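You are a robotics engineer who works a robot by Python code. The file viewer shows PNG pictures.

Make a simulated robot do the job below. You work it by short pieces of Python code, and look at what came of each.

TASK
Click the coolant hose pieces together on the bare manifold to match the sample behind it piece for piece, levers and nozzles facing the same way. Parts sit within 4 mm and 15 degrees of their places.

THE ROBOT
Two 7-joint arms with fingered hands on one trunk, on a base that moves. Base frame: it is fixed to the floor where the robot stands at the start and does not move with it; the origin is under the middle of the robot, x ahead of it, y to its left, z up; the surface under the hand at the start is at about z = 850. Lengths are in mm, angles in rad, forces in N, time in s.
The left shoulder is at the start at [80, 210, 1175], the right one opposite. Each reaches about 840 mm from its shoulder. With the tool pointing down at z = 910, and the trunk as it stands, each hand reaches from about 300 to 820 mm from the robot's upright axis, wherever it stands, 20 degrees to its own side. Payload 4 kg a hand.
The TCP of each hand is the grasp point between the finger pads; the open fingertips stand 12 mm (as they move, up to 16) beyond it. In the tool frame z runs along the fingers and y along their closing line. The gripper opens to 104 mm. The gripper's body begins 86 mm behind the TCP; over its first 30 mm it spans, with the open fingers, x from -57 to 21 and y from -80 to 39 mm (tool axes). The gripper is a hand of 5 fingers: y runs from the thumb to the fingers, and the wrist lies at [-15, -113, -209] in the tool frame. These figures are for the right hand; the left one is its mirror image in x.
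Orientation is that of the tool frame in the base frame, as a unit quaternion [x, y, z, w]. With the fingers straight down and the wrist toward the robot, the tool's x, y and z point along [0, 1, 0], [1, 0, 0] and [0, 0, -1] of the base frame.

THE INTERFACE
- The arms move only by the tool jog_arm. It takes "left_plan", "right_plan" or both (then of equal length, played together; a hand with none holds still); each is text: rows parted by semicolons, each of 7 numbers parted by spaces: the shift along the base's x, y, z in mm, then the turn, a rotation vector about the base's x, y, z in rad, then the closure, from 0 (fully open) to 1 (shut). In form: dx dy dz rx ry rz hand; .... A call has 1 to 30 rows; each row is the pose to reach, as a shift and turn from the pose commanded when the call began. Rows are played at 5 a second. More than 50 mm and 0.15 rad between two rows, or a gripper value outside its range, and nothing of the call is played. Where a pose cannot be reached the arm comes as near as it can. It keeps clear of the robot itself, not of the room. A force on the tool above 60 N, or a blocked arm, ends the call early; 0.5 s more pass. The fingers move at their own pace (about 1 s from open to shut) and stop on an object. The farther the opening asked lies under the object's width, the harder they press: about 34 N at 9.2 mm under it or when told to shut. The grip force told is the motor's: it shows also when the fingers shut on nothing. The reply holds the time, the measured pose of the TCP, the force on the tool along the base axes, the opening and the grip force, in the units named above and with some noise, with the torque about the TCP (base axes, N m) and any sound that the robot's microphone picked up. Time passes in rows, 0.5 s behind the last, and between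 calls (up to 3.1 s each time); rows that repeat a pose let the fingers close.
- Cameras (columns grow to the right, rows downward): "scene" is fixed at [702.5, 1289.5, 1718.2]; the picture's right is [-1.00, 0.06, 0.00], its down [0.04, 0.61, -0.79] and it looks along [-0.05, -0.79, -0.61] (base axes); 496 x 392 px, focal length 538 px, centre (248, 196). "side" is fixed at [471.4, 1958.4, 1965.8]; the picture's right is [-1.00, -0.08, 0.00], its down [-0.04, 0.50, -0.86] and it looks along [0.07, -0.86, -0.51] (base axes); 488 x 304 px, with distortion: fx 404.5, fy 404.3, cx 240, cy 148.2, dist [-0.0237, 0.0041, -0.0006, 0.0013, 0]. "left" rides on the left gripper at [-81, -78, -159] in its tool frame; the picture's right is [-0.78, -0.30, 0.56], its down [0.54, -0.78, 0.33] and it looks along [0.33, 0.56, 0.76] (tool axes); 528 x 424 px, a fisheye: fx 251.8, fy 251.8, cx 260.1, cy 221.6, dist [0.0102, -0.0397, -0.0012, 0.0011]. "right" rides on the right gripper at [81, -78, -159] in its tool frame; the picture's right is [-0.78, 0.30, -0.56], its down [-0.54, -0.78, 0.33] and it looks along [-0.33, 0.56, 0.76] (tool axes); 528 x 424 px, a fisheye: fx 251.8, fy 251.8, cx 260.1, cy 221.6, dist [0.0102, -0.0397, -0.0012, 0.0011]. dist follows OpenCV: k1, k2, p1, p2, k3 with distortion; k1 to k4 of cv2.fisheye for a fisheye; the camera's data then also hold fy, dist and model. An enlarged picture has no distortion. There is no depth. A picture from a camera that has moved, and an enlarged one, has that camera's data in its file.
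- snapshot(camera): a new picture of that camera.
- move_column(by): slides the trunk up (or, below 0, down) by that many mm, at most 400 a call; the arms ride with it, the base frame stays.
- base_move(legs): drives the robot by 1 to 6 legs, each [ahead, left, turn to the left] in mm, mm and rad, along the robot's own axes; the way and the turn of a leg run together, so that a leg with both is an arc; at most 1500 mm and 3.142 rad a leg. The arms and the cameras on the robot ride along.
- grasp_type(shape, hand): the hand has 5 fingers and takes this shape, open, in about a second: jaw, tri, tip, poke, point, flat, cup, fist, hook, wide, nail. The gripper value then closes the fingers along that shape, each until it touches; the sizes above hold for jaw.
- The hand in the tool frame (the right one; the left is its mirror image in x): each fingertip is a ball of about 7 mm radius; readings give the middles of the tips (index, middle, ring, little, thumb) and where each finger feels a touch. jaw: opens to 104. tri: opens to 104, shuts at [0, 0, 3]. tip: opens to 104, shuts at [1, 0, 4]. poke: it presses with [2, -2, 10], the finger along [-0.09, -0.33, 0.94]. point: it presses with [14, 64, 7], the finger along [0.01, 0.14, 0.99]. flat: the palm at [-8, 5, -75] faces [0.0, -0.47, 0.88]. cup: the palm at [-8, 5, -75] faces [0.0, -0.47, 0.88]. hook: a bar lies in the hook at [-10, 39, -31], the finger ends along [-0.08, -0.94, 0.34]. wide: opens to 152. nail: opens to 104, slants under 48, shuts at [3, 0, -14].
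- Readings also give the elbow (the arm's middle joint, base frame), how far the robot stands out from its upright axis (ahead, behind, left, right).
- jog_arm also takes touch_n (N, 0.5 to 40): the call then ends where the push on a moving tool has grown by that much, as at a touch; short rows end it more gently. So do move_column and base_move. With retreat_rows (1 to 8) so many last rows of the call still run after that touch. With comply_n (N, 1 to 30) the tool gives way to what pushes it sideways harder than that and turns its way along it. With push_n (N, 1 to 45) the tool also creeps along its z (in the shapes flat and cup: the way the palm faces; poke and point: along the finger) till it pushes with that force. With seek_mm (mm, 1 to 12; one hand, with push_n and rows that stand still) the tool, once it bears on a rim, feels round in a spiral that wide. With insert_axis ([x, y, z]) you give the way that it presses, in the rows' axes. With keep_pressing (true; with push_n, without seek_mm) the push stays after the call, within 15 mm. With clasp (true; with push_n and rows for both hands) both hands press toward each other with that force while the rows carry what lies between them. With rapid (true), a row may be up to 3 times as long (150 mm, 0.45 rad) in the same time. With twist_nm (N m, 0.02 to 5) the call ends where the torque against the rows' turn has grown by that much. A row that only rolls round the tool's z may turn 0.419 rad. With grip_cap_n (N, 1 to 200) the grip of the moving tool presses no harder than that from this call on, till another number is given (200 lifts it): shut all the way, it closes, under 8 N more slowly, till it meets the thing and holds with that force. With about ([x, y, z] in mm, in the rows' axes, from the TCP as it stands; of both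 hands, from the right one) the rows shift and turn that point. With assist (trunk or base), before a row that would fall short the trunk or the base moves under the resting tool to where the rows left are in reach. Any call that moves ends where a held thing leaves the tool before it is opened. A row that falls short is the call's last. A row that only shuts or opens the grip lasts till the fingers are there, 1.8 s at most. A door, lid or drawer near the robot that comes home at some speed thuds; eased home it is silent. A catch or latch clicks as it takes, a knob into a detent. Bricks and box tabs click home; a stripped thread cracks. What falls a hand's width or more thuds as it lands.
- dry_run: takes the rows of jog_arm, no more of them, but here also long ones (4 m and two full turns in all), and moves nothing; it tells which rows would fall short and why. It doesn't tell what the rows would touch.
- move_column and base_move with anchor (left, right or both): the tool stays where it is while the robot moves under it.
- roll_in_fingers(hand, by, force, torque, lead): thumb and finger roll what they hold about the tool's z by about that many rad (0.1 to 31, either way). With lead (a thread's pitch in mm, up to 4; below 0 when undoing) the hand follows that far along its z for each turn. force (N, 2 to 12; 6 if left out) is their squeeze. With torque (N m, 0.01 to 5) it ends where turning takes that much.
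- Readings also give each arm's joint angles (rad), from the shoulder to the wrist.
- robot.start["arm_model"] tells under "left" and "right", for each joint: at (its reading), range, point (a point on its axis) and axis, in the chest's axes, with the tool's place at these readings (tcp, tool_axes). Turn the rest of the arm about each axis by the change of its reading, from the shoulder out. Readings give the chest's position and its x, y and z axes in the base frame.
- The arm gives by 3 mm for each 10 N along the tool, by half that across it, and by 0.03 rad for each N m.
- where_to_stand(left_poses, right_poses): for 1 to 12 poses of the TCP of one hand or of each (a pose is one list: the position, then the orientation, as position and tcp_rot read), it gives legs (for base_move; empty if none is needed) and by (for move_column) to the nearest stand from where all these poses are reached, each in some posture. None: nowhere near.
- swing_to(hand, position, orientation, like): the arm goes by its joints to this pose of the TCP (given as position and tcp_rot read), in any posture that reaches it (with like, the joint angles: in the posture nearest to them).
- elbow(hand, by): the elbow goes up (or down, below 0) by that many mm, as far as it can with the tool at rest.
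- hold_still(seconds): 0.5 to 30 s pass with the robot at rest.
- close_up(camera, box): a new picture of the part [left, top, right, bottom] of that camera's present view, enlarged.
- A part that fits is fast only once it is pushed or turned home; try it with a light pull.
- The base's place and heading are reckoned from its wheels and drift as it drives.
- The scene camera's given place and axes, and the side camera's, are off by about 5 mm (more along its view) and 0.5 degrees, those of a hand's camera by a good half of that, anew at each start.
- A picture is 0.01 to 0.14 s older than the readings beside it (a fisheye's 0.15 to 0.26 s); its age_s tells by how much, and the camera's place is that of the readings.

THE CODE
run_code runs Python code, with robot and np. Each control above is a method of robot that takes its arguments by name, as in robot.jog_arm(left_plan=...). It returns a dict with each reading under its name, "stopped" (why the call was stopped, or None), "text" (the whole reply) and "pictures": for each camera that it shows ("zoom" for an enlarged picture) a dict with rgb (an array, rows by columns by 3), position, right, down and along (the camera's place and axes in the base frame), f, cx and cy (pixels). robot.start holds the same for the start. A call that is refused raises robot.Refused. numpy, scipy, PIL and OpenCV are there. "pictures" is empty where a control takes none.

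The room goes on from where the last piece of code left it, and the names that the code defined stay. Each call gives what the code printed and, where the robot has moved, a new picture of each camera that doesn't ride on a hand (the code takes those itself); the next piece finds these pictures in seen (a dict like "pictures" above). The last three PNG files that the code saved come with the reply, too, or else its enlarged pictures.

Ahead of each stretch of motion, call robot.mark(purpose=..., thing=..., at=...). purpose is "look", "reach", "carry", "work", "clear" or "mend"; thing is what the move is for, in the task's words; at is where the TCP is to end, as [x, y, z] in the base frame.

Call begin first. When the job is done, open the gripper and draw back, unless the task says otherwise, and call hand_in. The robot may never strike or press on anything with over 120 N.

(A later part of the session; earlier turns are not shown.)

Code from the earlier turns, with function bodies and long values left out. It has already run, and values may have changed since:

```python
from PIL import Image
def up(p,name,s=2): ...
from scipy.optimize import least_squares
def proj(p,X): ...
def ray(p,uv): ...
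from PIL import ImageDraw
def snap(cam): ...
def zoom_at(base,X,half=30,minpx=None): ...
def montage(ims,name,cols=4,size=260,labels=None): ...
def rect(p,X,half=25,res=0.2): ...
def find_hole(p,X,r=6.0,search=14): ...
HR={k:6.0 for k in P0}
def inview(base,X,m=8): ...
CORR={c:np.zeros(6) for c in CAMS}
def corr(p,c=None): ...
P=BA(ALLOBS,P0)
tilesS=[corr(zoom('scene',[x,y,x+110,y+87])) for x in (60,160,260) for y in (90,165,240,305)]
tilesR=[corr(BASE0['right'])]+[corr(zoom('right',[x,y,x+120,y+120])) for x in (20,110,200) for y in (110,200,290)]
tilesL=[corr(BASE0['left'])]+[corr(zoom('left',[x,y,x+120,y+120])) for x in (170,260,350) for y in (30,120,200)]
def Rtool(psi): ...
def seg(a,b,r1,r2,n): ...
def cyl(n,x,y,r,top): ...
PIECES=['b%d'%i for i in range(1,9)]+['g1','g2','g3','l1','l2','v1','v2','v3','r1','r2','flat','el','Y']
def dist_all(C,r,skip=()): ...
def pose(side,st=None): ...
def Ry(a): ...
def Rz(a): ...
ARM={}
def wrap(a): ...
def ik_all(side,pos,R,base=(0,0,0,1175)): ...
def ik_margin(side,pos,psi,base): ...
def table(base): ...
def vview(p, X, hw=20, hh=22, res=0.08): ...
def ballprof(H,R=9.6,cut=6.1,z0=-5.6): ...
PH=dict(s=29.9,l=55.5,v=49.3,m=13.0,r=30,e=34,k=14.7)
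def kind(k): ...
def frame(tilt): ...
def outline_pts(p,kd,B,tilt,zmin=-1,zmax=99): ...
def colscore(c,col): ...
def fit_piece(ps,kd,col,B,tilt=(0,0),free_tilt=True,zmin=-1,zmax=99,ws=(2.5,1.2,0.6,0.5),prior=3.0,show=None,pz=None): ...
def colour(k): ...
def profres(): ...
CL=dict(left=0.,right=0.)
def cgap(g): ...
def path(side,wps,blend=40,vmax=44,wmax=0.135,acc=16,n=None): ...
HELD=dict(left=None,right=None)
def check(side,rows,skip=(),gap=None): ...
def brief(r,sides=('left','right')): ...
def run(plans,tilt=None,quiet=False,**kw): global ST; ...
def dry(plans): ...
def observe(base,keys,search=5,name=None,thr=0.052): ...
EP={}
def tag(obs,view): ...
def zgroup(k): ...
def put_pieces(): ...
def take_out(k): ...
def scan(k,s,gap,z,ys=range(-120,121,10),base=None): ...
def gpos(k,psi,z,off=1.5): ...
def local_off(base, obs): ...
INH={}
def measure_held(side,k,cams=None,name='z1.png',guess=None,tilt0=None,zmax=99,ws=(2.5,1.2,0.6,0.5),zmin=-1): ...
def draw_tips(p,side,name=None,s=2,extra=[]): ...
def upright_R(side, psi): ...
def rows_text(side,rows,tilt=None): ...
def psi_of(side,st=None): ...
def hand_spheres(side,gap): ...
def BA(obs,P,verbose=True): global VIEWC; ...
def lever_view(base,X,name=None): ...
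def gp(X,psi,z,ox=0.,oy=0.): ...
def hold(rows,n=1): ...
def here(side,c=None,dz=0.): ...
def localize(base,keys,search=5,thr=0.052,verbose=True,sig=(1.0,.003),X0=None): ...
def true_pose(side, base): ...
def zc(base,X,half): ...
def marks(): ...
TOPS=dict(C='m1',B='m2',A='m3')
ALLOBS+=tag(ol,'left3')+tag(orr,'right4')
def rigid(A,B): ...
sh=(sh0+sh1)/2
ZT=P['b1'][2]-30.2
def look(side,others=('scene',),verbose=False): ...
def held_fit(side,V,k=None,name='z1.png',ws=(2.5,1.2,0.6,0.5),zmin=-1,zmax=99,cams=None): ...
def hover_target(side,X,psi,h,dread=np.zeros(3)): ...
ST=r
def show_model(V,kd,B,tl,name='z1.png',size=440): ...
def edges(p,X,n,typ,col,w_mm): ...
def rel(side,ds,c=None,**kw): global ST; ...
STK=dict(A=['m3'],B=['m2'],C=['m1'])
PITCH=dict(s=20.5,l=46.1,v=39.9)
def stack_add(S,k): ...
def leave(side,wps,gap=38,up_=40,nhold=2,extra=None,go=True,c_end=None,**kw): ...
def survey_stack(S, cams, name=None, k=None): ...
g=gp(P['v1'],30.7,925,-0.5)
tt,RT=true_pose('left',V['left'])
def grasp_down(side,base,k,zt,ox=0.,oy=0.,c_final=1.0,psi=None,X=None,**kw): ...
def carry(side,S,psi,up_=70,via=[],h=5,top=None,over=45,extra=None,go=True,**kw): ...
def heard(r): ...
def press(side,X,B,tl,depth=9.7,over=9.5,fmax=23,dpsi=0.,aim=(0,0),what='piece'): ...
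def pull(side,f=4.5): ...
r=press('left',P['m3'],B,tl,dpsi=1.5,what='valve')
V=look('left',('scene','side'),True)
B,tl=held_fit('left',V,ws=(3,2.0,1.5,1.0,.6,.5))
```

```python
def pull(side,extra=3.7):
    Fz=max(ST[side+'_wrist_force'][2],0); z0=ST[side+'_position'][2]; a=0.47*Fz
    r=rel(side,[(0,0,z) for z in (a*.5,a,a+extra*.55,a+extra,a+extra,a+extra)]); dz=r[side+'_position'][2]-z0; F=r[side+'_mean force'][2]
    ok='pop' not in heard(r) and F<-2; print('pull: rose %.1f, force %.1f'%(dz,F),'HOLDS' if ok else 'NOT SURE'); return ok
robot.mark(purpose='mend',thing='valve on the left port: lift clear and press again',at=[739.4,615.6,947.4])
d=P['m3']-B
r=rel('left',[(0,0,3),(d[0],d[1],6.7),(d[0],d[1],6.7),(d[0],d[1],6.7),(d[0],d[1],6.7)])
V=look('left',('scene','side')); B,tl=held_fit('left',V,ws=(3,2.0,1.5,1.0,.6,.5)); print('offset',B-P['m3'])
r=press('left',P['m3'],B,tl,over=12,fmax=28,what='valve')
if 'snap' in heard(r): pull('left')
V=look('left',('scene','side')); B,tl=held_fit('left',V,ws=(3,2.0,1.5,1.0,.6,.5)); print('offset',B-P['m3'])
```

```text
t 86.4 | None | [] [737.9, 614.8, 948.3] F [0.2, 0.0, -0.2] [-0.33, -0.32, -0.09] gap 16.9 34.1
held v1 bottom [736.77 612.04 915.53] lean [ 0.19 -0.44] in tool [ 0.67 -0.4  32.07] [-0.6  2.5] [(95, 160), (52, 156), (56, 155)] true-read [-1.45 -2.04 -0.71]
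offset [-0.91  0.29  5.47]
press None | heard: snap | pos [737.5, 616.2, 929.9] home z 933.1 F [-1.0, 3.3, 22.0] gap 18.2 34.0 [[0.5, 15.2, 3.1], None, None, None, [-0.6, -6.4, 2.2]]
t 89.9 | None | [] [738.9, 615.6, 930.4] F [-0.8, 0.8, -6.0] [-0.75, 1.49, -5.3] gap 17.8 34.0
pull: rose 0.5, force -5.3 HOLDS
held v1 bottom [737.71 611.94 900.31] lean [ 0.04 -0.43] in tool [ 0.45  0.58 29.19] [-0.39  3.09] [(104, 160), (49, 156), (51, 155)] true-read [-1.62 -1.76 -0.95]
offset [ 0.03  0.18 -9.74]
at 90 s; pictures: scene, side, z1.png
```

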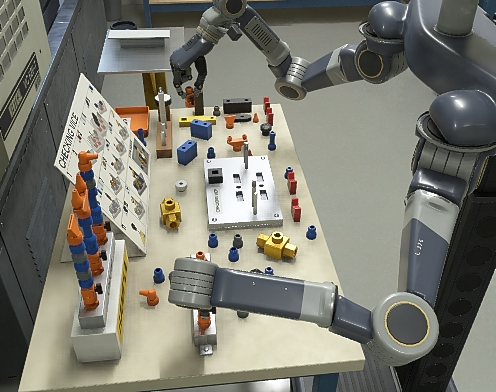

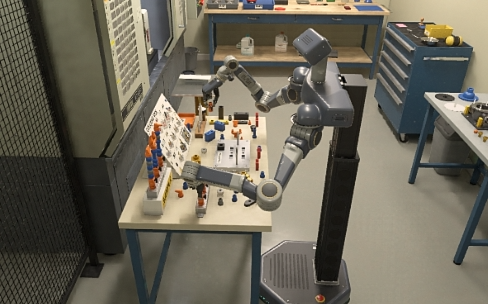

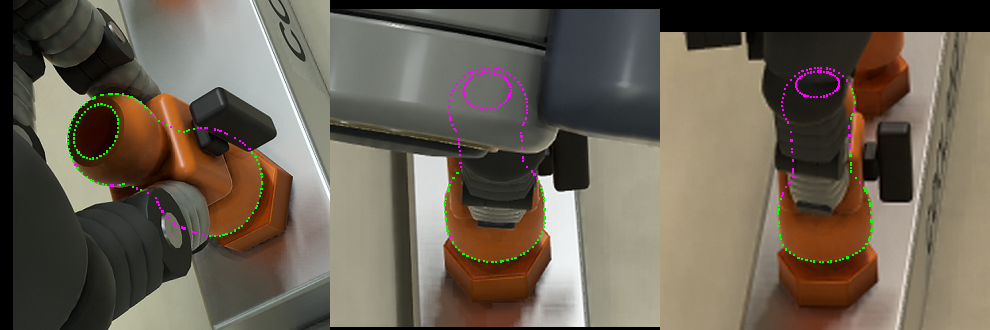

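```python
LM=dict(wn=((673.5,488.55,871),4.3),cl1=((535.7,548.1,865),5),cl2=((515.3,526.2,865),5),br2=((575.8,385.8,903.5),7),br1=((826.2,253.5,903.4),7),gn=((804.7,134.2,871),4.3),bb1a=((800.4,4.4,898.8),5),bb1b=((783.9,-20.4,899),5),bb2a=((767.2,-139.3,899),5),bb2b=((740.2,-125.2,899),5),bar=((607.1,-284.9,891.7),6),ph1=((653,162,875),6),ph2=((592,159,875),6))
def zgroup(k): return k if k[0] in 'tx' else {'b':'s','g':'s'}.get(k[0],k[0])
new=[];ims=[];lab=[]
for n,(X,rr) in LM.items():
    k='x'+n; P[k]=np.array(X)+sh; rs=[]
    for tiles,view,dsh in ((tilesS,'scene0',0),(tilesL[1:],'left0',1),(tilesR[1:],'right0',1)):
        best=None
        for q in tiles:
            p=q['raw']; q=corr(p); Xq=P[k]+dsh*EP[0][:3]; uv=proj(q,Xq)[0]; H,W=p['rgb'].shape[:2]; m=min(uv[0],W-uv[0],uv[1],H-uv[1])
            if m>18 and (Xq-q['position'])@q['along']>0 and (best is None or m>best[0]): best=(m,p,q,Xq)
        if best is None: continue
        _,p,q,Xq=best; Xh,sc,r_=find_hole(q,Xq,rr,search=5)
        if sc>0.045: p=dict(p); p['view']=view; p['epoch']=0; new.append((p,k,proj(q,Xh)[0])); rs.append((view,r_,round(sc,3),(Xh-Xq)[:2].round(1).tolist()))
    print(k,rs); HR[k]=float(np.mean([a[1] for a in rs])) if rs else rr
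cnt={k:sum(1 for o in new if o[1]==k) for k in {o[1] for o in new}}
ALLOBS+=[o for o in new if cnt[o[1]]>=2]; FIX=[k for k in cnt if cnt[k]>=2]
Pn=BA(ALLOBS,P); print({k:(Pn[k]-P[k]).round(1).tolist() for k in FIX+['m2','b7']})
```

```text
xwn [('scene0', np.float64(4.8), np.float64(0.05), [0.0, 0.4]), ('left0', np.float64(4.8), np.float64(0.048), [0.2, 1.2])]
xcl1 [('scene0', np.float64(5.5), np.float64(0.06), [0.6, 0.6]), ('left0', np.float64(5.25), np.float64(0.048), [0.7, 0.9])]
xcl2 [('scene0', np.float64(5.5), np.float64(0.06), [0.8, 0.3]), ('left0', np.float64(5.25), np.float64(0.046), [0.7, 0.9])]
xbr2 [('scene0', np.float64(7.5), np.float64(0.059), [0.3, 0.1])]
xbr1 [('scene0', np.float64(7.5), np.float64(0.059), [-0.2, -0.2]), ('left0', np.float64(7.5), np.float64(0.058), [0.1, 0.3]), ('right0', np.float64(7.5), np.float64(0.059), [-0.2, -0.4])]
xgn [('scene0', np.float64(4.8), np.float64(0.055), [-0.1, -0.2]), ('left0', np.float64(4.8), np.float64(0.052), [0.6, 0.7])]
xbb1a [('scene0', np.float64(5.25), np.float64(0.059), [-0.3, -0.2]), ('left0', np.float64(5.5), np.float64(0.059), [1.0, 0.3]), ('right0', np.float64(5.5), np.float64(0.06), [-0.1, -0.5])]
xbb1b [('scene0', np.float64(5.25), np.float64(0.059), [-0.2, -0.4]), ('left0', np.float64(5.25), np.float64(0.059), [1.0, 0.1]), ('right0', np.float64(5.5), np.float64(0.06), [-0.1, -0.9])]
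xbb2a [('scene0', np.float64(5.5), np.float64(0.059), [-0.5, -0.4]), ('left0', np.float64(5.5), np.float64(0.059), [0.4, 0.5]), ('right0', np.float64(5.5), np.float64(0.06), [-0.5, -1.0])]
xbb2b [('scene0', np.float64(5.25), np.float64(0.059), [0.2, -0.1]), ('left0', np.float64(5.5), np.float64(0.059), [1.0, 0.7]), ('right0', np.float64(5.5), np.float64(0.06), [0.1, -0.7])]
xbar [('scene0', np.float64(6.5), np.float64(0.059), [-0.2, 0.6]), ('right0', np.float64(6.5), np.float64(0.06), [-0.4, -0.8])]
xph1 [('scene0', np.float64(6.5), np.float64(0.059), [0.9, 0.6]), ('left0', np.float64(6.5), np.float64(0.059), [1.0, 1.1]), ('right0', np.float64(6.5), np.float64(0.053), [0.1, -0.0])]
xph2 [('scene0', np.float64(6.5), np.float64(0.059), [2.0, 0.5]), ('left0', np.float64(6.5), np.float64(0.059), [2.1, 1.0]), ('right0', np.float64(6.5), np.float64(0.051), [1.2, -0.4])]
scene [ 1.86 -4.63  1.18] [ 0.21 -0.27  0.31] rms 0.08
side [ 2.27 -0.87 -4.4 ] [ 0.15 -0.27  0.12] rms 0.04
left [ 2.18  1.05 -0.82] [-0.3   0.16 -0.13] rms 0.06
right [-0.58  0.84 -1.59] [ 0.04 -0.1   0.29] rms 0.08
sd xy [1.05 0.97] z 0.87 {0: array([ 1.6 ,  0.38,  0.16,  0.  , -0.  ,  0.  ])}
   left0 [ 0.33 -0.03 -0.06 -0.01 -0.82 -0.35]
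   left1 [ 0.6   0.15  0.91 -0.89  1.04 -1.13]
   left2 [-0.45  0.18 -0.57  0.58  0.22 -0.69]
   left3 [-0.13 -0.12 -0.25 -1.57  0.62  1.27]
   right0 [-0.7  -0.55  0.55  0.29 -0.29  0.6 ]
   right1 [ 0.12  0.16 -0.49 -0.77  0.17  0.67]
   right2 [ 0.47 -0.2  -0.94  0.38  1.61  0.54]
   right3 [ 0.15  0.72  0.33 -0.5  -1.4   0.89]
   right4 [-0.17  0.05  0.36  0.9  -0.73 -0.94]
{'xbr1': [-0.4, -0.4, -0.2], 'xbb2a': [-0.7, -0.3, -0.1], 'xcl2': [0.8, 0.4, 0.1], 'xcl1': [0.7, 0.4, -0.1], 'xbb1b': [-0.4, -0.2, 0.0], 'xbb2b': [0.1, -0.1, -0.2], 'xph1': [0.5, 0.5, -0.3], 'xwn': [-0.0, 0.4, 0.0], 'xbar': [-0.5, -0.5, -0.7], 'xbb1a': [-0.4, 0.0, 0.1], 'xgn': [-0.2, 0.1, -0.0], 'xph2': [1.7, 0.3, -0.4], 'm2': [-0.0, -0.0, 0.0], 'b7': [-0.1, 0.1, 0.0]}
at 90 s; pictures: none, as the robot has not moved
```

```python
P.update(Pn)
for k in FIX: HR[k]={'xbr1':7.7,'xwn':4.9,'xgn':4.9,'xbar':6.5,'xph1':6.5,'xph2':6.5}.get(k,5.5)
def holer(k): return {6.0:5.75,4:3.75,2:1.9}.get(HR[k],HR[k])
def arm_spheres(side):
    t,R=pose(side); S=hand_spheres(side,max(ST[side+'_finger_gap'],16)); C=np.c_[S[:,:3]@R.T+t,S[:,3]]
    W=t+R@ARM[side]['w']; E=np.array(ST[side+'_elbow']); Sh=np.array(ST['chest position'])+ARM[side]['sh']
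    return np.vstack([C,seg(W,E,42,50,12),seg(E,Sh,55,55,10)])
def visible(base,X,margin=0):
    c=base['position']; d=X-c; L=np.linalg.norm(d); d=d/L
    for s in ('left','right'):
        S=arm_spheres(s); v=S[:,:3]-c; a=v@d; m=(a>45)&(a<L-4)
        if (np.linalg.norm(v[m]-a[m,None]*d,axis=1)<S[m,3]*0.9+margin).any(): return False
    return True
def marks(): return [k for k in list(PIECES)+['Ya','Yb'] if k in HR and (k[0]!='Y' or 'Y' in PIECES)]+list(TOPS.values())+FIX
def localize(base,keys,search=5,thr=0.05,verbose=True,sig=(1.2,.002),nmax=12):
    obs=[]; cb=corr(base)
    keys=sorted([k for k in keys if inview(cb,P[k],14) and visible(cb,P[k]) and (cb['position'][2]-P[k][2])>0.3*np.linalg.norm(cb['position']-P[k])],key=lambda k:np.linalg.norm(P[k]-cb['position']))
    for k in keys:
        X=P[k]; p=zoom_at(base,X,24)
        if p is None: continue
        q=corr(p); Xh,sc,rr=find_hole(q,X,holer(k),search=search)
        if sc>thr: obs.append((p,k,proj(q,Xh)[0]))
        if len(obs)>=nmax: break
    c0=CORR[base['cam']]
    def res(v,raw=False):
        e=[]
        for p,k,uv in obs: q=corr(p,c0+v); e.append(np.cross(P[k]-q['position'],ray(q,uv)))
        if raw: return np.array([np.linalg.norm(a) for a in e])
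        return np.r_[np.concatenate([a/(0.2 if k[0] in 'xt' else 0.1) for a,(_,k,_) in zip(e,obs)]) if e else [],v[:3]/sig[0],v[3:]/sig[1]]
    v=least_squares(res,np.zeros(6),x_scale=[1,1,1,.003,.003,.003],loss='soft_l1',f_scale=2).x
    base['c']=c0+v; base['obs']=obs
    if verbose: print('loc',base['cam'],v*[1,1,1,1e3,1e3,1e3],dict(zip([k for _,k,_ in obs],res(v,True).round(2).tolist())))
    return obs
def observe(base,keys,search=5,thr=0.052):
    out=[]; cb=corr(base,base.get('c'))
    for k in keys:
        X=P[k]
        if not inview(cb,X,14): continue
        p=zoom_at(base,X,24)
        if p is None: continue
        q=corr(p,base.get('c')); Xh,sc,rr=find_hole(q,X,holer(k),search=search)
        if sc>thr: out.append((p,k,proj(q,Xh)[0])); print(base['cam'],k,(Xh-X)[:2],round(sc,3),end=' | ')
    print(); return out
def lever_view(base,X,name=None):
    p=zc(base,X,36); im,g=rect(p,X,32,0.1); im=Image.fromarray(im.astype(np.uint8)); d=ImageDraw.Draw(im); d.ellipse([317,317,323,323],fill=(0,255,0))
    for a in range(0,360,10):
        c,s=np.cos(np.radians(a)),np.sin(np.radians(a)); d.line([(320-230*s,320-230*c),(320-290*s,320-290*c)],fill=(0,255,0)); d.text((320-305*s-8,320-305*c-5),str(a if a<=180 else a-360),fill=(255,0,0))
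    if name: im.save(name)
    return im
def at_hover(side,k,others=('scene',)):
    V=look(side,others,True); tt,RT=true_pose(side,V[side]); seen_=[c for c in V if any(o[1]==k for o in V[c].get('obs',[]))]
    if 'scene' in V and observe(V['scene'],[k]): seen_.append('scene')
    print('true-read',tt-pose(side)[0],k,'in tool',RT.T@(P[k]-tt),'seen by',seen_); return V,seen_
stack_add('A','v1'); HELD['left']=None
g=gp(P['b1'],-30,908,-0.3)
robot.mark(purpose='reach',thing='blue segment',at=list(gp(P['b1'],-30,872)))
r=leave('left',[(np.r_[g[:2],1000],-30,None,35),(g,-30,None)],up_=70,gap=36,nhold=3)
V,sn=at_hover('left','b1',('scene','side'))
survey_stack('A',[V['scene'],V['side']],'z1.png','v1'); up(V['left'],'z2.png')
```

```text
((np.float64(2.1), 'SA', 0), (999, '', 0)) ['every row is in reach'] 17
t 94.2 stopped None ["left joints allow a turn about the tool's z of: [1.571, -2.443]"]
  left [837.7, 457.0, 911.6] psi -30.2 lean [-0.04 -0.16] F [0.9, -0.4, 0.7] T [0.02, 0.02, 0.04] gap 37.4 grip 0.0 elbow [538.4, 747.0, 1124.4] q [ 0.6   1.24 -1.53  1.36  1.06 -0.92  0.29]
loc left [ 0.52  0.93 -0.89  0.46 -0.26 -0.7 ] {'m1': 0.03, 'b3': 0.05, 'b2': 0.02, 'b1': 0.02, 'xbr1': 0.15, 'xgn': 0.07}
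scene b1 [-0.04  0.05] 0.06 | 
true-read [-1.35  0.57  0.05] b1 in tool [ 1.25  1.7  31.09] seen by ['left', 'scene']
stack A tA1 top off axis [ 0.04 -0.1 ] z 950.03 expected 949.98 lean [ 0.   -0.47] [(125, 156), (105, 155)]
at 94 s; pictures: scene, side, z1.png, z2.png
```

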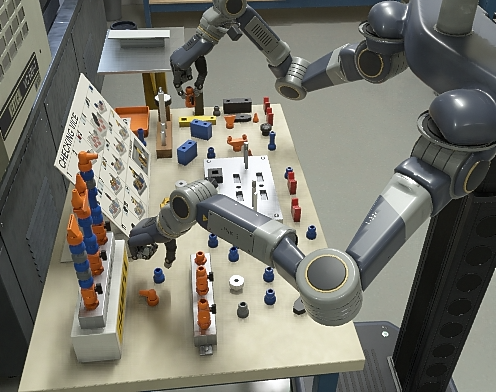

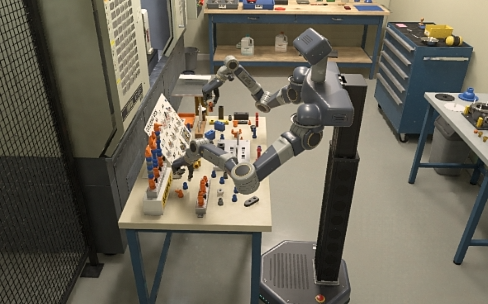

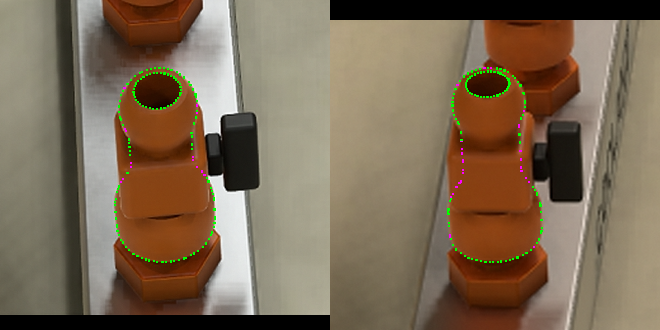

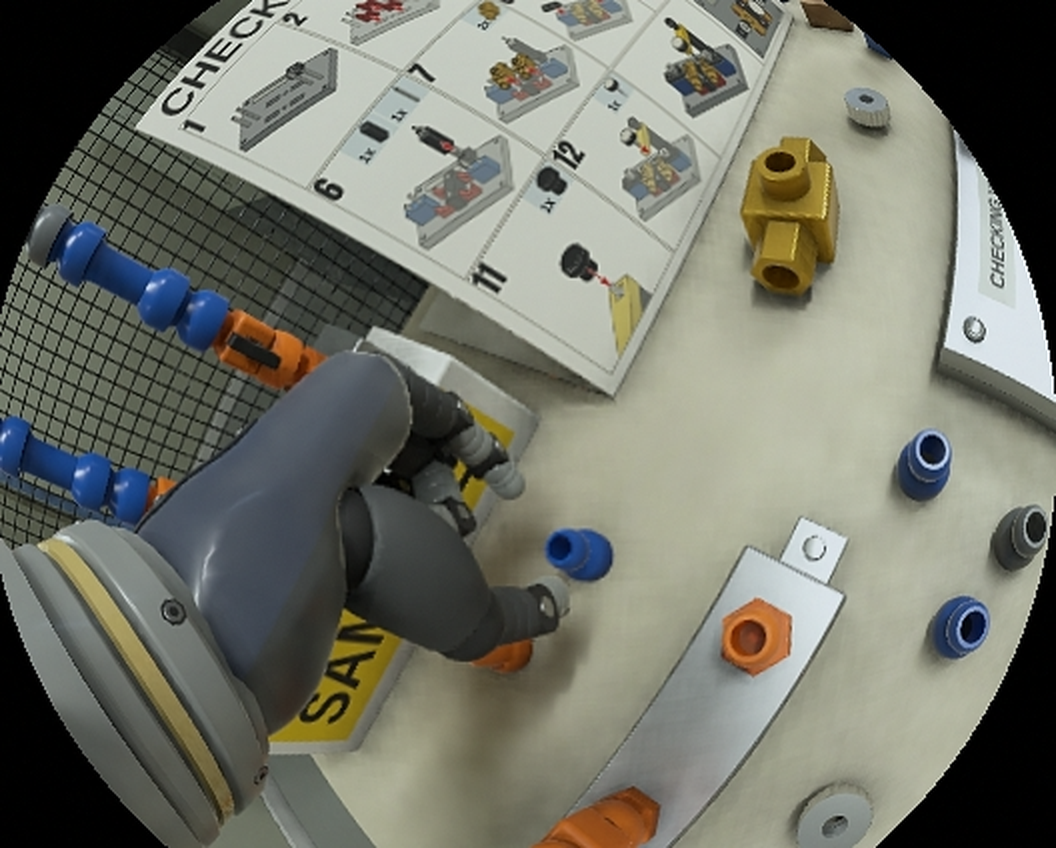

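```python
r=grasp_down('left',V['left'],'b1',871.8,ox=-0.3,c_final=None)
V,sn=at_hover('left','b1'); tt,RT=true_pose('left',V['left'])
def draw_tips(p,side,name=None,s=2,extra=[],tp_=None):
    t,R=tp_ or pose(side); im=Image.fromarray(p['rgb']); im=im.resize((im.width*s,im.height*s),Image.LANCZOS); d=ImageDraw.Draw(im)
    for tp,rad,c in zip(np.array(ST[side+'_fingertips'])[[0,4]],(7,8),[(0,255,0),(255,0,0)]):
        X=t+R@tp; u,v=(proj(p,X)[0]+.5)*s; rr=rad*p['f']/((X-p['position'])@p['along'])*s; d.ellipse([u-rr,v-rr,u+rr,v+rr],outline=c)
    for c in extra: d.line([tuple(x) for x in (proj(p,c)+.5)*s],fill=(0,255,255))
    if name: im.save(name)
    return im
montage([draw_tips(zc(V[c],tt,36),'left',tp_=(tt,RT)) for c in V],'z1.png',cols=2,size=640)
```

```text
clearance (np.float64(18.0), 'ped', 4)
t 95.7 stopped None ["left joints allow a turn about the tool's z of: [1.396, -2.269]"]
  left [841.1, 457.5, 872.0] psi -30.3 lean [0.03 0.41] F [0.6, -0.7, 0.0] T [0.0, 0.0, 0.03] gap 37.4 grip 0.1 elbow [530.7, 742.7, 1102.9] q [ 0.6   1.16 -1.55  1.3   1.01 -0.84  0.26]
  aimed [839.96 457.59 871.75] tips [[0.5, 25.3, 4.2], [-0.3, -26.5, 3.4]] None
loc left [ 0.06  0.02  0.66 -0.64  0.3  -0.39] {'m1': 0.02, 'b2': 0.04, 'b1': 0.01, 'xbr1': 0.06}
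scene b1 [-0.05  0.05] 0.059 | 
true-read [ 0.49 -0.08 -0.48] b1 in tool [-1.22 -2.92 -9.05] seen by ['left', 'scene']
at 96 s; pictures: scene, side, z1.png
```

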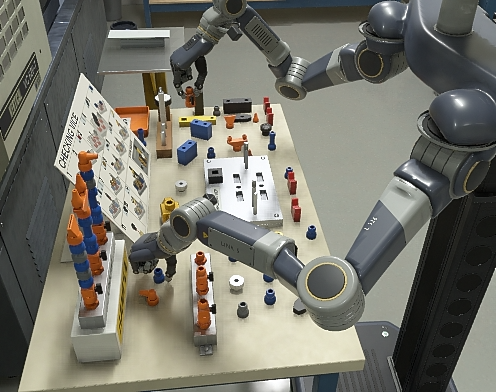

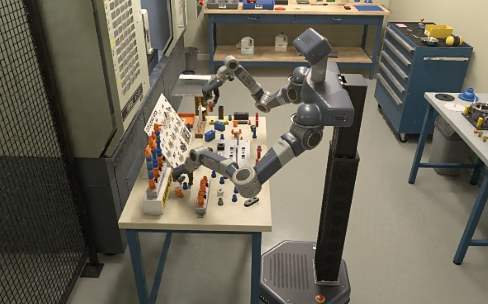

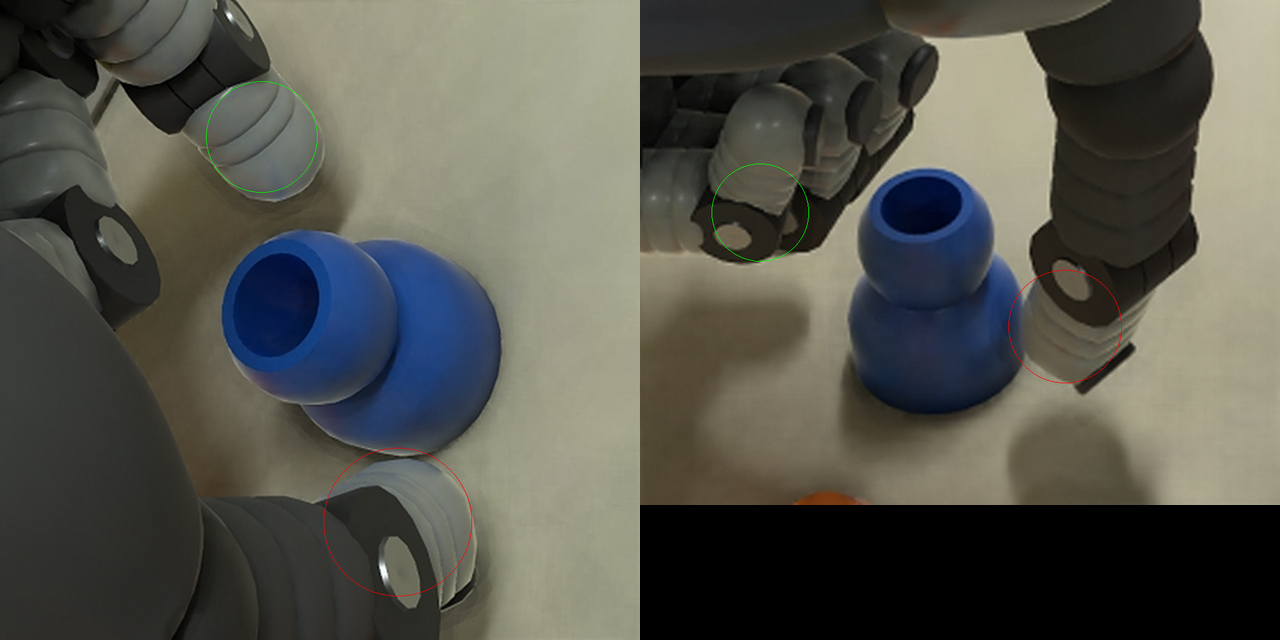

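```python
def close_on(side,k,V,cap=26,ox=None,shift=True,X=None):
    X=P[k] if X is None else X; tt,RT=true_pose(side,V[side]); t,R=pose(side); e=RT.T@(X-tt); ox=OX[side] if ox is None else ox
    d=RT@np.array([e[0]-ox if abs(e[0]-ox)>0.7 else 0,e[1]*0.7 if abs(e[1])>1.5 else 0,0]); d[2]=0
    ds=[d,d] if np.linalg.norm(d)>0 else [d]; cs=[CL[side],1.0] if len(ds)==2 else [1.0]
    r=rel(side,ds,cs,grip_cap_n=cap); print(np.array(r[side+'_fingertips'])[[0,4]].tolist(),r.get(side+'_touch'))
    INH[side]=(np.array([ox,0,tt[2]-ZT]),np.array([0,0,-1.])); take_out(k); HELD[side]=(k,INH[side][0][2],13); return r
OX=dict(left=-0.8,right=0.3)
def pair_clear(plans):
    n=max(len(v) for v in plans.values()); w=999
    for i in range(n):
        Cs=[]
        for s in ('left','right'):
            q=plans[s][min(i,len(plans[s])-1)] if s in plans else here(s); S=hand_spheres(s,30); R=Rtool(q[3]); W=q[:3]+R@ARM[s]['w']
            Cs.append(np.vstack([np.c_[S[:,:3]@R.T+q[:3],S[:,3]],seg(W,np.array(ST[s+'_elbow']),45,50,6)]))
        w=min(w,(np.linalg.norm(Cs[0][:,None,:3]-Cs[1][None,:,:3],axis=2)-Cs[0][:,None,3]-Cs[1][None,:,3]).min())
    return round(w,1)
def delay(side,rows,n): return np.vstack([here(side)]*n+[rows]) if n else rows
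r=close_on('left','b1',V)
INH['right']=(np.array([0,0.5,32.3]),np.array([0,0,-1.]))
rowsL=carry('left','A',-30,up_=135,over=35,go=False)
tcp,tl=hover_target('right',P['m1'],93,5)
rowsR=hold(path('right',[(tcp+[0,-20,70],93,None,45),(tcp,93,None)],acc=14),3); rowsR=delay('right',rowsR,2)
print(check('right',rowsR),pair_clear(dict(left=rowsL,right=rowsR)),dry(dict(left=rowsL,right=rowsR)),len(rowsR))
bl=snap('left'); up(zoom_at(bl,pose('left')[0],36),'z1.png')
```

```text
t 97.6 | None | [] [839.8, 457.7, 871.9] F [-0.6, -0.2, 0.7] None gap 14.7 25.9
[[-1.6, 14.1, 3.3], [0.6, -9.5, 1.8]] [[0.8, 10.8, 3.3], None, None, None, [0.9, -6.6, 0.3]]
((np.float64(15.8), 'SA_', 13), (np.float64(4.0), 'SA_', 10)) ['every row is in reach'] 14
((np.float64(26.0), 'm1', 15), (np.float64(2.3), 'm1', 15)) 94.6 ['every row is in reach'] 19
at 98 s; pictures: scene, side, z1.png
```

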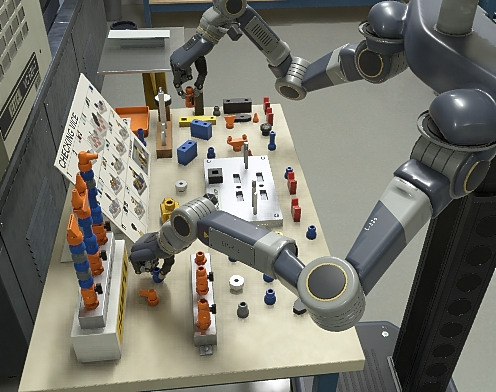

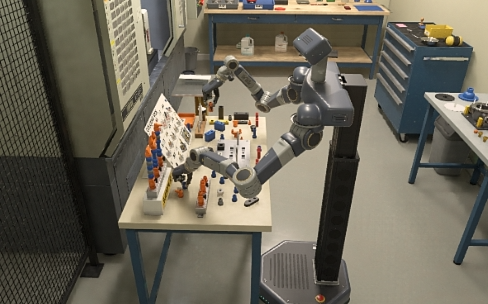

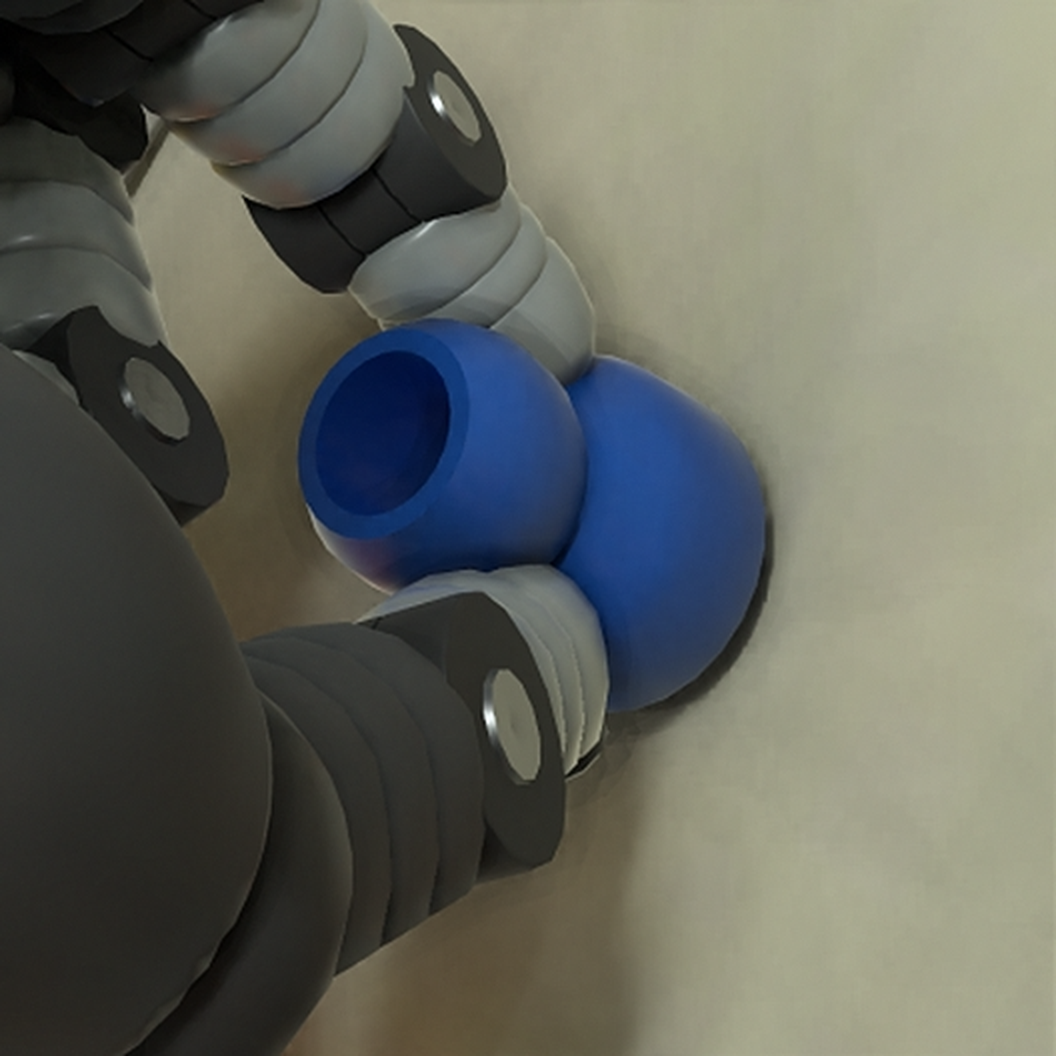

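```python
robot.mark(purpose='carry',thing='blue segment onto the left valve, and valve onto the right port',at=list(P['tA1']+[0,0,12]))
r=run(dict(left=rowsL,right=rowsR),tilt=dict(left=np.r_[0,0,5],right=np.r_[0,0,10])); print(r.get('left_touch'),r.get('right_touch'))
def good_cams(V,side,X): return [c for c,b in V.items() if c==side or (inview(corr(b),X,14) and visible(corr(b),X))]
def meas(side,V,X,name='z1.png',ws=(3,2.0,1.5,1.0,.6,.5),**kw):
    tt,RT=true_pose(side,V[side]); B0=tt+RT@INH[side][0]
    cams=good_cams(V,side,B0+[0,0,5]); B,tl=held_fit(side,V,ws=ws,cams=cams,name=name,**kw); print(cams,'offset',B-X); return B,tl
V=look('left',('scene','side','right'),True)
B,tl=meas('left',V,P['tA1']); BR,tlR=meas('right',V,P['m1'],'z2.png'); _=lever_view(V['right'],BR+[0,0,35.5],'z3.png')
```

```text
t 101.5 stopped None ["left joints allow a turn about the tool's z of: [2.967, -2.967]", "right joints allow a turn about the tool's z of: [3.316, -1.047]"]
  left [736.7, 614.5, 976.0] psi -29.6 lean [0.26 0.02] F [-0.6, 0.0, 0.2] T [0.02, -0.02, 0.06] gap 14.8 grip 25.6 elbow [395.8, 843.8, 1129.5] q [ 1.22  1.27 -1.45  1.78  1.29 -1.1   0.  ]
  right [746.5, 442.6, 947.3] psi 92.9 lean [ 0.23 -0.11] F [0.1, -0.7, 0.2] T [0.01, 0.0, -0.01] gap 17.6 grip 33.8 elbow [567.8, 121.5, 1058.8] q [ 0.05  1.04 -0.88  1.13  1.24 -1.42 -0.83]
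[[-0.8, 10.4, 3.2], None, None, None, [-2.1, -6.1, 2.1]] [[0.4, 11.8, 2.6], None, None, None, [-1.1, -10.7, 2.1]]
loc left [ 1.48  0.3  -0.61  0.19  0.27  0.27] {'tB1': 0.03, 'g2': 0.06, 'b5': 0.04, 'b4': 0.04, 'xwn': 0.18, 'b3': 0.02, 'g1': 0.06, 'b2': 0.02, 'xgn': 0.14}
loc right [-0.25 -1.29 -0.7  -0.84  1.84 -0.27] {'g1': 0.08, 'tB1': 0.13, 'b4': 0.08, 'b5': 0.08, 'g2': 0.04, 'xcl2': 0.29, 'xcl1': 0.13}
held b1 bottom [736.46 614.15 956.9 ] lean [ 3.62 -0.96] in tool [ 0.76  1.06 18.65] [0.82 3.41] [(131, 165), (85, 163), (95, 161), (73, 167)] true-read [-1.46 -0.48 -0.44]
['left', 'scene', 'side', 'right'] offset [-1.19  2.43  6.92]
held v3 bottom [745.86 443.21 914.45] lean [0.26 0.43] in tool [-1.07  0.01 33.51] [0.05 0.52] [(80, 158), (90, 160)] true-read [-1.51  0.49  0.66]
['left', 'right'] offset [-0.46  1.31  4.36]
at 102 s; pictures: scene, side, z1.png, z2.png, z3.png
```

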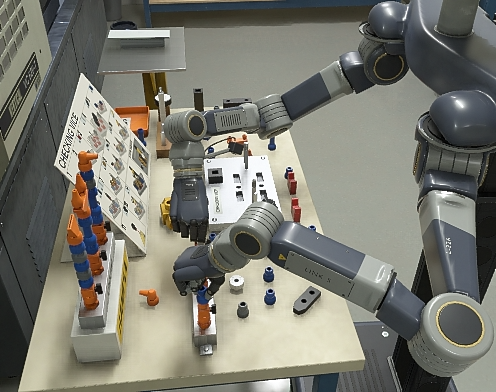

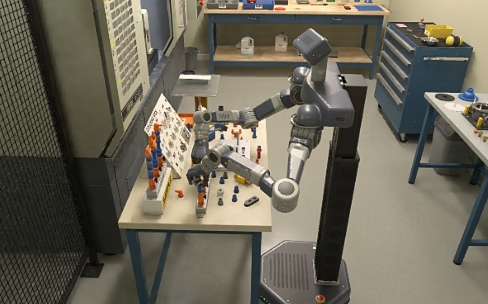

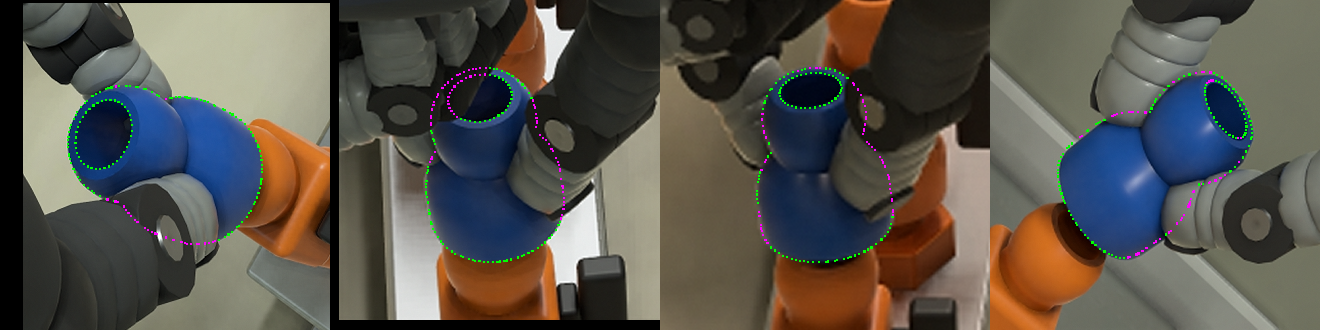

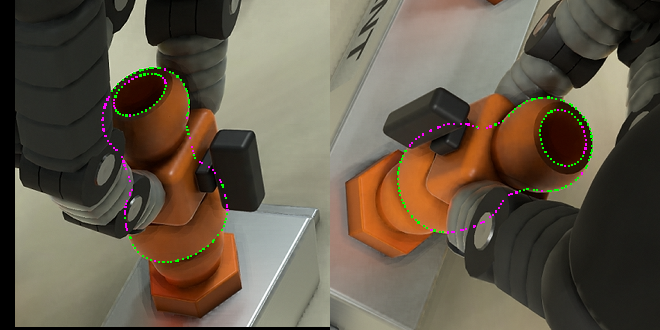

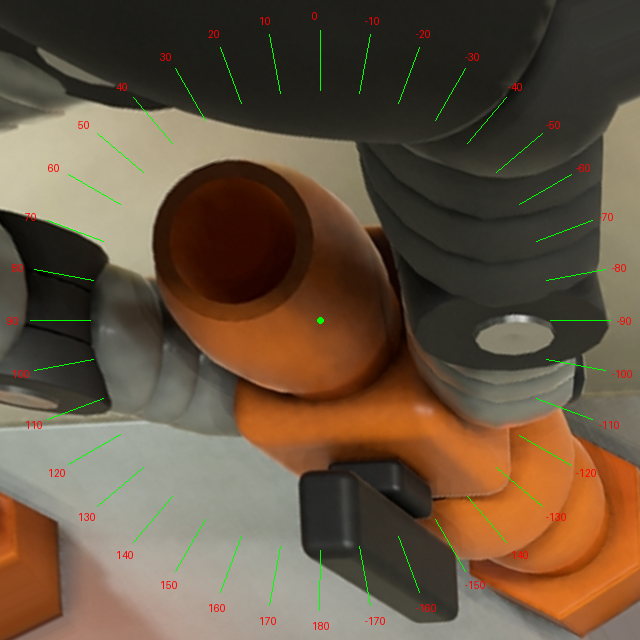

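```python
def seat(side,X,B,tl,what,over=11,fmax=26,**kw):
    r=press(side,X,B,tl,over=over,fmax=fmax,what=what,**kw)
    if 'snap' not in heard(r): print('NO SNAP'); return False
    return pull(side)
okR=seat('right',P['m1'],BR,tlR,'valve',dpsi=0.7)
okL=seat('left',P['tA1'],B,tl,'blue segment')
V=look('left',('scene','side','right'))
B,tl=meas('left',V,P['tA1']); BR,tlR=meas('right',V,P['m1'],'z2.png')
```

```text
press None | heard: snap | pos [745.9, 442.4, 931.3] home z 933.2 F [-0.4, -3.4, 17.7] gap 18.5 34.3 [[1.3, 10.8, 2.4], None, None, None, [-0.1, -10.8, 1.9]]
t 105.2 | None | [] [746.5, 441.5, 933.9] F [-1.0, -1.1, -2.8] [-0.78, -0.33, -2.28] gap 17.7 34.2
pull: rose 2.6, force -2.3 HOLDS
press None | heard: snap | pos [738.3, 613.2, 958.6] home z 959.2 F [-3.0, 2.3, 22.2] gap 15.6 26.2 [[-1.7, 11.3, 5.1], None, None, None, [-0.9, -7.7, 2.9]]
t 108.7 | None | [] [737.3, 614.0, 960.3] F [1.5, 1.0, -6.1] [0.32, 1.7, -4.71] gap 14.7 26.1
pull: rose 1.7, force -4.7 HOLDS
held b1 bottom [737.62 611.63 940.33] lean [ 0.36 -0.  ] in tool [-1.01 -0.08 20.03] [1.2  3.53] [(132, 165), (74, 163), (86, 161), (129, 167)] true-read [-0.28 -1.29  0.05]
['left', 'scene', 'side', 'right'] offset [-0.03 -0.09 -9.65]
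held v3 bottom [746.16 441.63 900.33] lean [0.32 0.24] in tool [ 0.05 -0.76 33.44] [-0.36  0.8 ] [(74, 158), (87, 160)] true-read [-0.44  0.45 -0.22]
['left', 'right'] offset [-0.17 -0.28 -9.75]
at 109 s; pictures: scene, side, z1.png, z2.png
```

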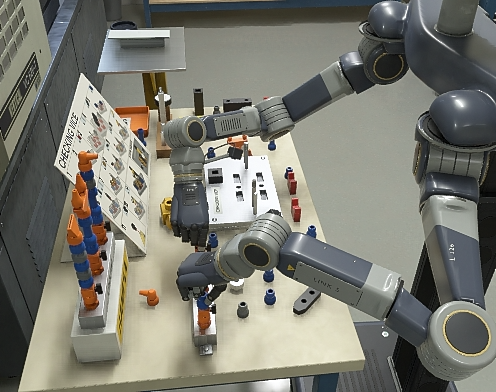

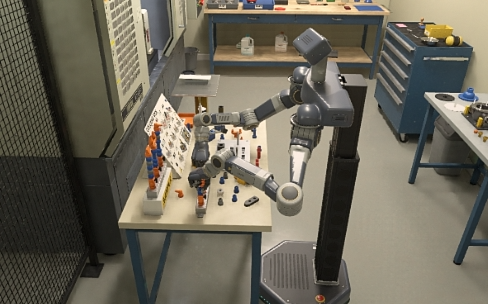

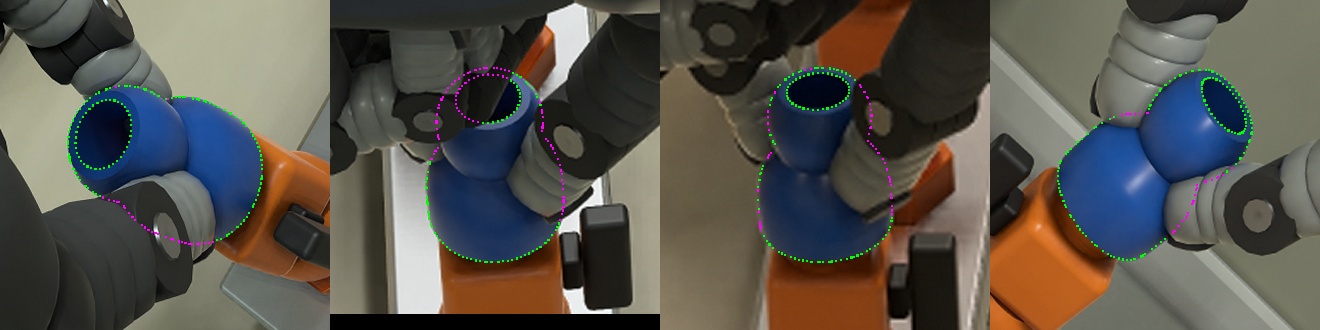

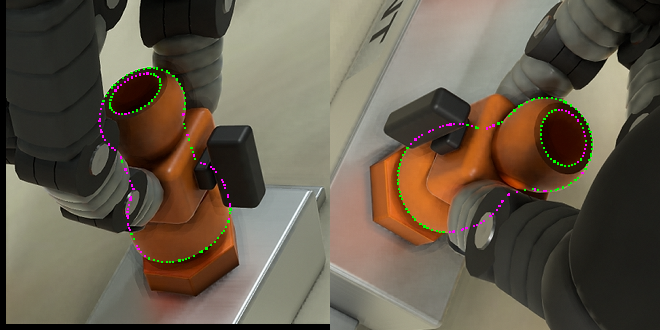

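```python
def pull(side,extra=4.0):
    Fz=max(ST[side+'_wrist_force'][2],0); z0=ST[side+'_position'][2]; a=(0.47 if side=='left' else 0.52)*Fz
    r=rel(side,[(0,0,z) for z in (a*.5,a,a+extra*.55,a+extra,a+extra,a+extra)]); F=r[side+'_mean force'][2]
    if 'pop' not in heard(r) and -3.6<F<-0.9:
        e=min(2.5,(F+5)*0.6); r=rel(side,[(0,0,e)]*3); F=r[side+'_mean force'][2]
    dz=r[side+'_position'][2]-z0; ok='pop' not in heard(r) and F<-3; print('pull: rose %.1f, force %.1f'%(dz,F),'HOLDS' if ok else 'NOT SURE'); return ok
r=rel('right',[(0,0,1.6)]*3); assert r['right_mean force'][2]<-3 and 'pop' not in heard(r)
stack_add('A','b1'); stack_add('C','v3'); HELD.update(left=None,right=None)
def leave_rows(side,k,psi,gap=36,up_=55,ztr=1000,zh=None,via=[],**kw):
    t,R=pose(side); c0=CL[side]; CL[side]=cgap(max(gap,36)); g=gp(P[k],psi,zh or P[k][2]+28,OX[side])
    rows=hold(path(side,[(t+[0,0,up_],None,None,22)]+via+[(np.r_[g[:2],ztr],psi,cgap(gap),40),(g,psi,cgap(gap))],acc=14,**kw),3); ck=check(side,rows); CL[side]=c0
    print(side,'to',k,ck[0],len(rows)+1); assert ck[0][0]>1.5
    return np.vstack([here(side,cgap(max(gap,36))),rows])
def go(plans,tilts=None,minpair=25):
    pc=pair_clear(plans); d=dry(plans); print('pair',pc,d); assert pc>minpair and d==['every row is in reach']
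    tl={s:np.r_[0,0,6] for s in plans}; tl.update(tilts or {})
    return run(plans,tilt=tl)
rl=leave_rows('left','b5',-10,ztr=985); rr=leave_rows('right','b8',20,up_=75,ztr=1005)
robot.mark(purpose='reach',thing='blue segments',at=list(gp(P['b5'],-10,872)))
r=go(dict(left=rl,right=rr))
V=look('left',('scene','side','right'),True)
def where(side,k,V):
    tt,RT=true_pose(side,V[side]); sn=[c for c in V if any(o[1]==k for o in V[c].get('obs',[]))]
    if not sn and visible(corr(V['scene']),P[k]) and observe(V['scene'],[k],search=2): sn=['scene']
    print(side,'true-read',tt-pose(side)[0],k,'in tool',RT.T@(P[k]-tt),'seen by',sn); return sn
where('left','b5',V); where('right','b8',V)
```

```text
t 109.4 | None | [] [746.7, 441.6, 934.2] F [-1.8, -1.1, -4.7] [-2.36, -1.42, -5.11] gap 17.5 33.9
left to b5 (np.float64(5.1), 'SA', 0) 14
right to b8 (np.float64(5.5), 'SC', 0) 21
pair 85.9 ["right hand would fall short: row 14, 15, 16, 17, 18, 19, 20, 21 (row 14: the arm would meet the robot's body; short by 16.0 mm and 0.052 rad; another posture of the arm reaches the last pose; with assist the robot looks for a place from which the rows are in reach)"]
Traceback (most recent call last):
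  File "code66", line 21, in <module>
    r=go(dict(left=rl,right=rr))
  File "code66", line 16, in go
    pc=pair_clear(plans); d=dry(plans); print('pair',pc,d); assert pc>minpair and d==['every row is in reach']
                                                                   ^^^^^^^^^^^^^^^^^^^^^^^^^^^^^^^^^^^^^^^^^^^
AssertionError
at 109 s; pictures: scene, side
```

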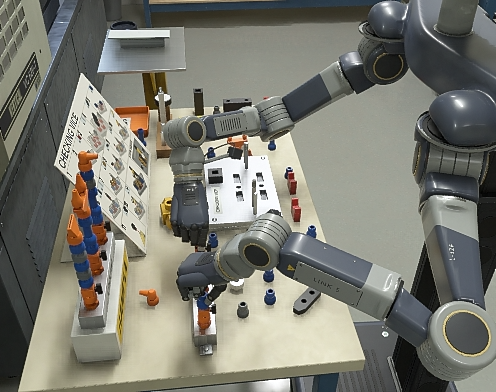

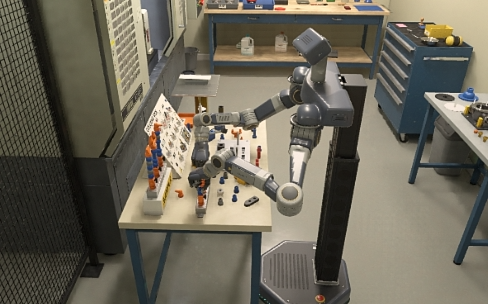

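```python
for k,psi,via in [('b8',45,[]),('b8',60,[]),('b8',100,[]),('b8',115,[]),('b8',-25,[]),('b7',-60,[]),('b7',75,[]),('b7',100,[]),('b2',30,[]),('b2',60,[]),('l1',45,[]),('l1',0,[])]:
    try:
        rr=leave_rows('right',k,psi,gap=34,up_=75,ztr=1005,via=via); print('   ',psi,dry(dict(right=rr[:30]))[0][:170])
    except AssertionError: print('   no')
for k in ['b8','b7','b2']: print(k,end=' '); scan(k,'right',34,872,range(-90,131,10))
print('b8 left',end=' '); scan('b8','left',34,872,range(-90,61,10),base=(240,359,0,1224))
```

```text
right to b8 (np.float64(5.5), 'SC', 0) 21
    45 right hand would fall short: row 15, 16, 17, 18, 19, 20, 21 (row 15: joint 1, 6 at its end (1 is at the shoulder); short by 13.0 mm and 0.017 rad; another posture of the 
right to b8 (np.float64(5.5), 'SC', 0) 21
    60 right hand would fall short: row 16, 17, 18, 19, 20, 21 (row 16: joint 1, 6 at its end (1 is at the shoulder); short by 29.0 mm and 0.0 rad; another posture of the arm re
right to b8 (np.float64(5.5), 'SC', 0) 21
    100 every row is in reach
right to b8 (np.float64(5.5), 'SC', 0) 21
    115 every row is in reach
right to b8 (np.float64(5.5), 'SC', 0) 26
    -25 right hand would fall short: row 16, 17, 18, 19, 20, 21, 22, 23, 24, 25, 26 (row 16: the arm would meet the robot's body; short by 24.0 mm and 0.122 rad; the last pose is
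right to b7 (np.float64(5.5), 'SC', 0) 31
    -60 every row is in reach
right to b7 (np.float64(5.5), 'SC', 0) 21
    75 every row is in reach
right to b7 (np.float64(5.5), 'SC', 0) 21
    100 every row is in reach
right to b2 (np.float64(5.5), 'SC', 0) 19
    30 every row is in reach
right to b2 (np.float64(5.5), 'SC', 0) 15
    60 every row is in reach
right to l1 (np.float64(5.5), 'SC', 0) 23
    45 every row is in reach
right to l1 (np.float64(5.5), 'SC', 0) 23
    0 every row is in reach
b8 -90:4(red2)  -80:4(red2)  -70:6(red2)  -60:10(red2)  -50:16(red2)  -40:22(red2)  -30:20(plate)  -20:18(plate)  -10:17(plate)  0:17(plate)  10:18(plate)  20:19(plate)  30:22(plate)  40:17(red2)  50:11(red2)  60:7(red2)  70:5(red2)  80:4(red2)  90:4(red2)  100:6(red2)  110:9(red2)  120:8(red2)  130:7(red2)  
b7 -90:4(plate)  -80:4(plate)  -70:5(plate)  -60:7(plate)  -50:10(plate)  -40:7(bb1)  -30:1(bb1)  -20:-3(bb1)  -10:-1(bb1)  0:2(bb1)  10:2(bb1)  20:5(bb1)  30:0(bb1)  40:0(bb1)  50:3(bb1)  60:7(bb1)  70:8(plate)  80:7(plate)  90:7(plate)  100:7(plate)  110:9(plate)  120:11(plate)  130:14(plate)  
b2 -90:9(plate)  -80:9(plate)  -70:11(plate)  -60:13(plate)  -50:15(b3)  -40:15(b3)  -30:12(g1)  -20:8(g1)  -10:6(g1)  0:6(g1)  10:8(g1)  20:12(g1)  30:17(g1)  40:18(plate)  50:14(plate)  60:10(plate)  70:8(plate)  80:7(plate)  90:6(plate)  100:6(plate)  110:7(plate)  120:9(plate)  130:13(plate)  
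b8 left -90:4(red2)[110]  -80:4(red2)[105]  -70:6(red2)[100]  -60:10(red2)[93]  -50:16(red2)[85]  -40:22(red2)[77]  -30:21(red2)[71]  -20:17(red2)[64]  -10:15(red2)[59]  0:14(red2)[53]  10:14(red2)[49]  20:11(red2)[45]  30:8(red2)[41]  40:7(red2)[33]  50:7(red2)[15]  60:7(red2)[-100]
at 109 s; pictures: scene, side
```

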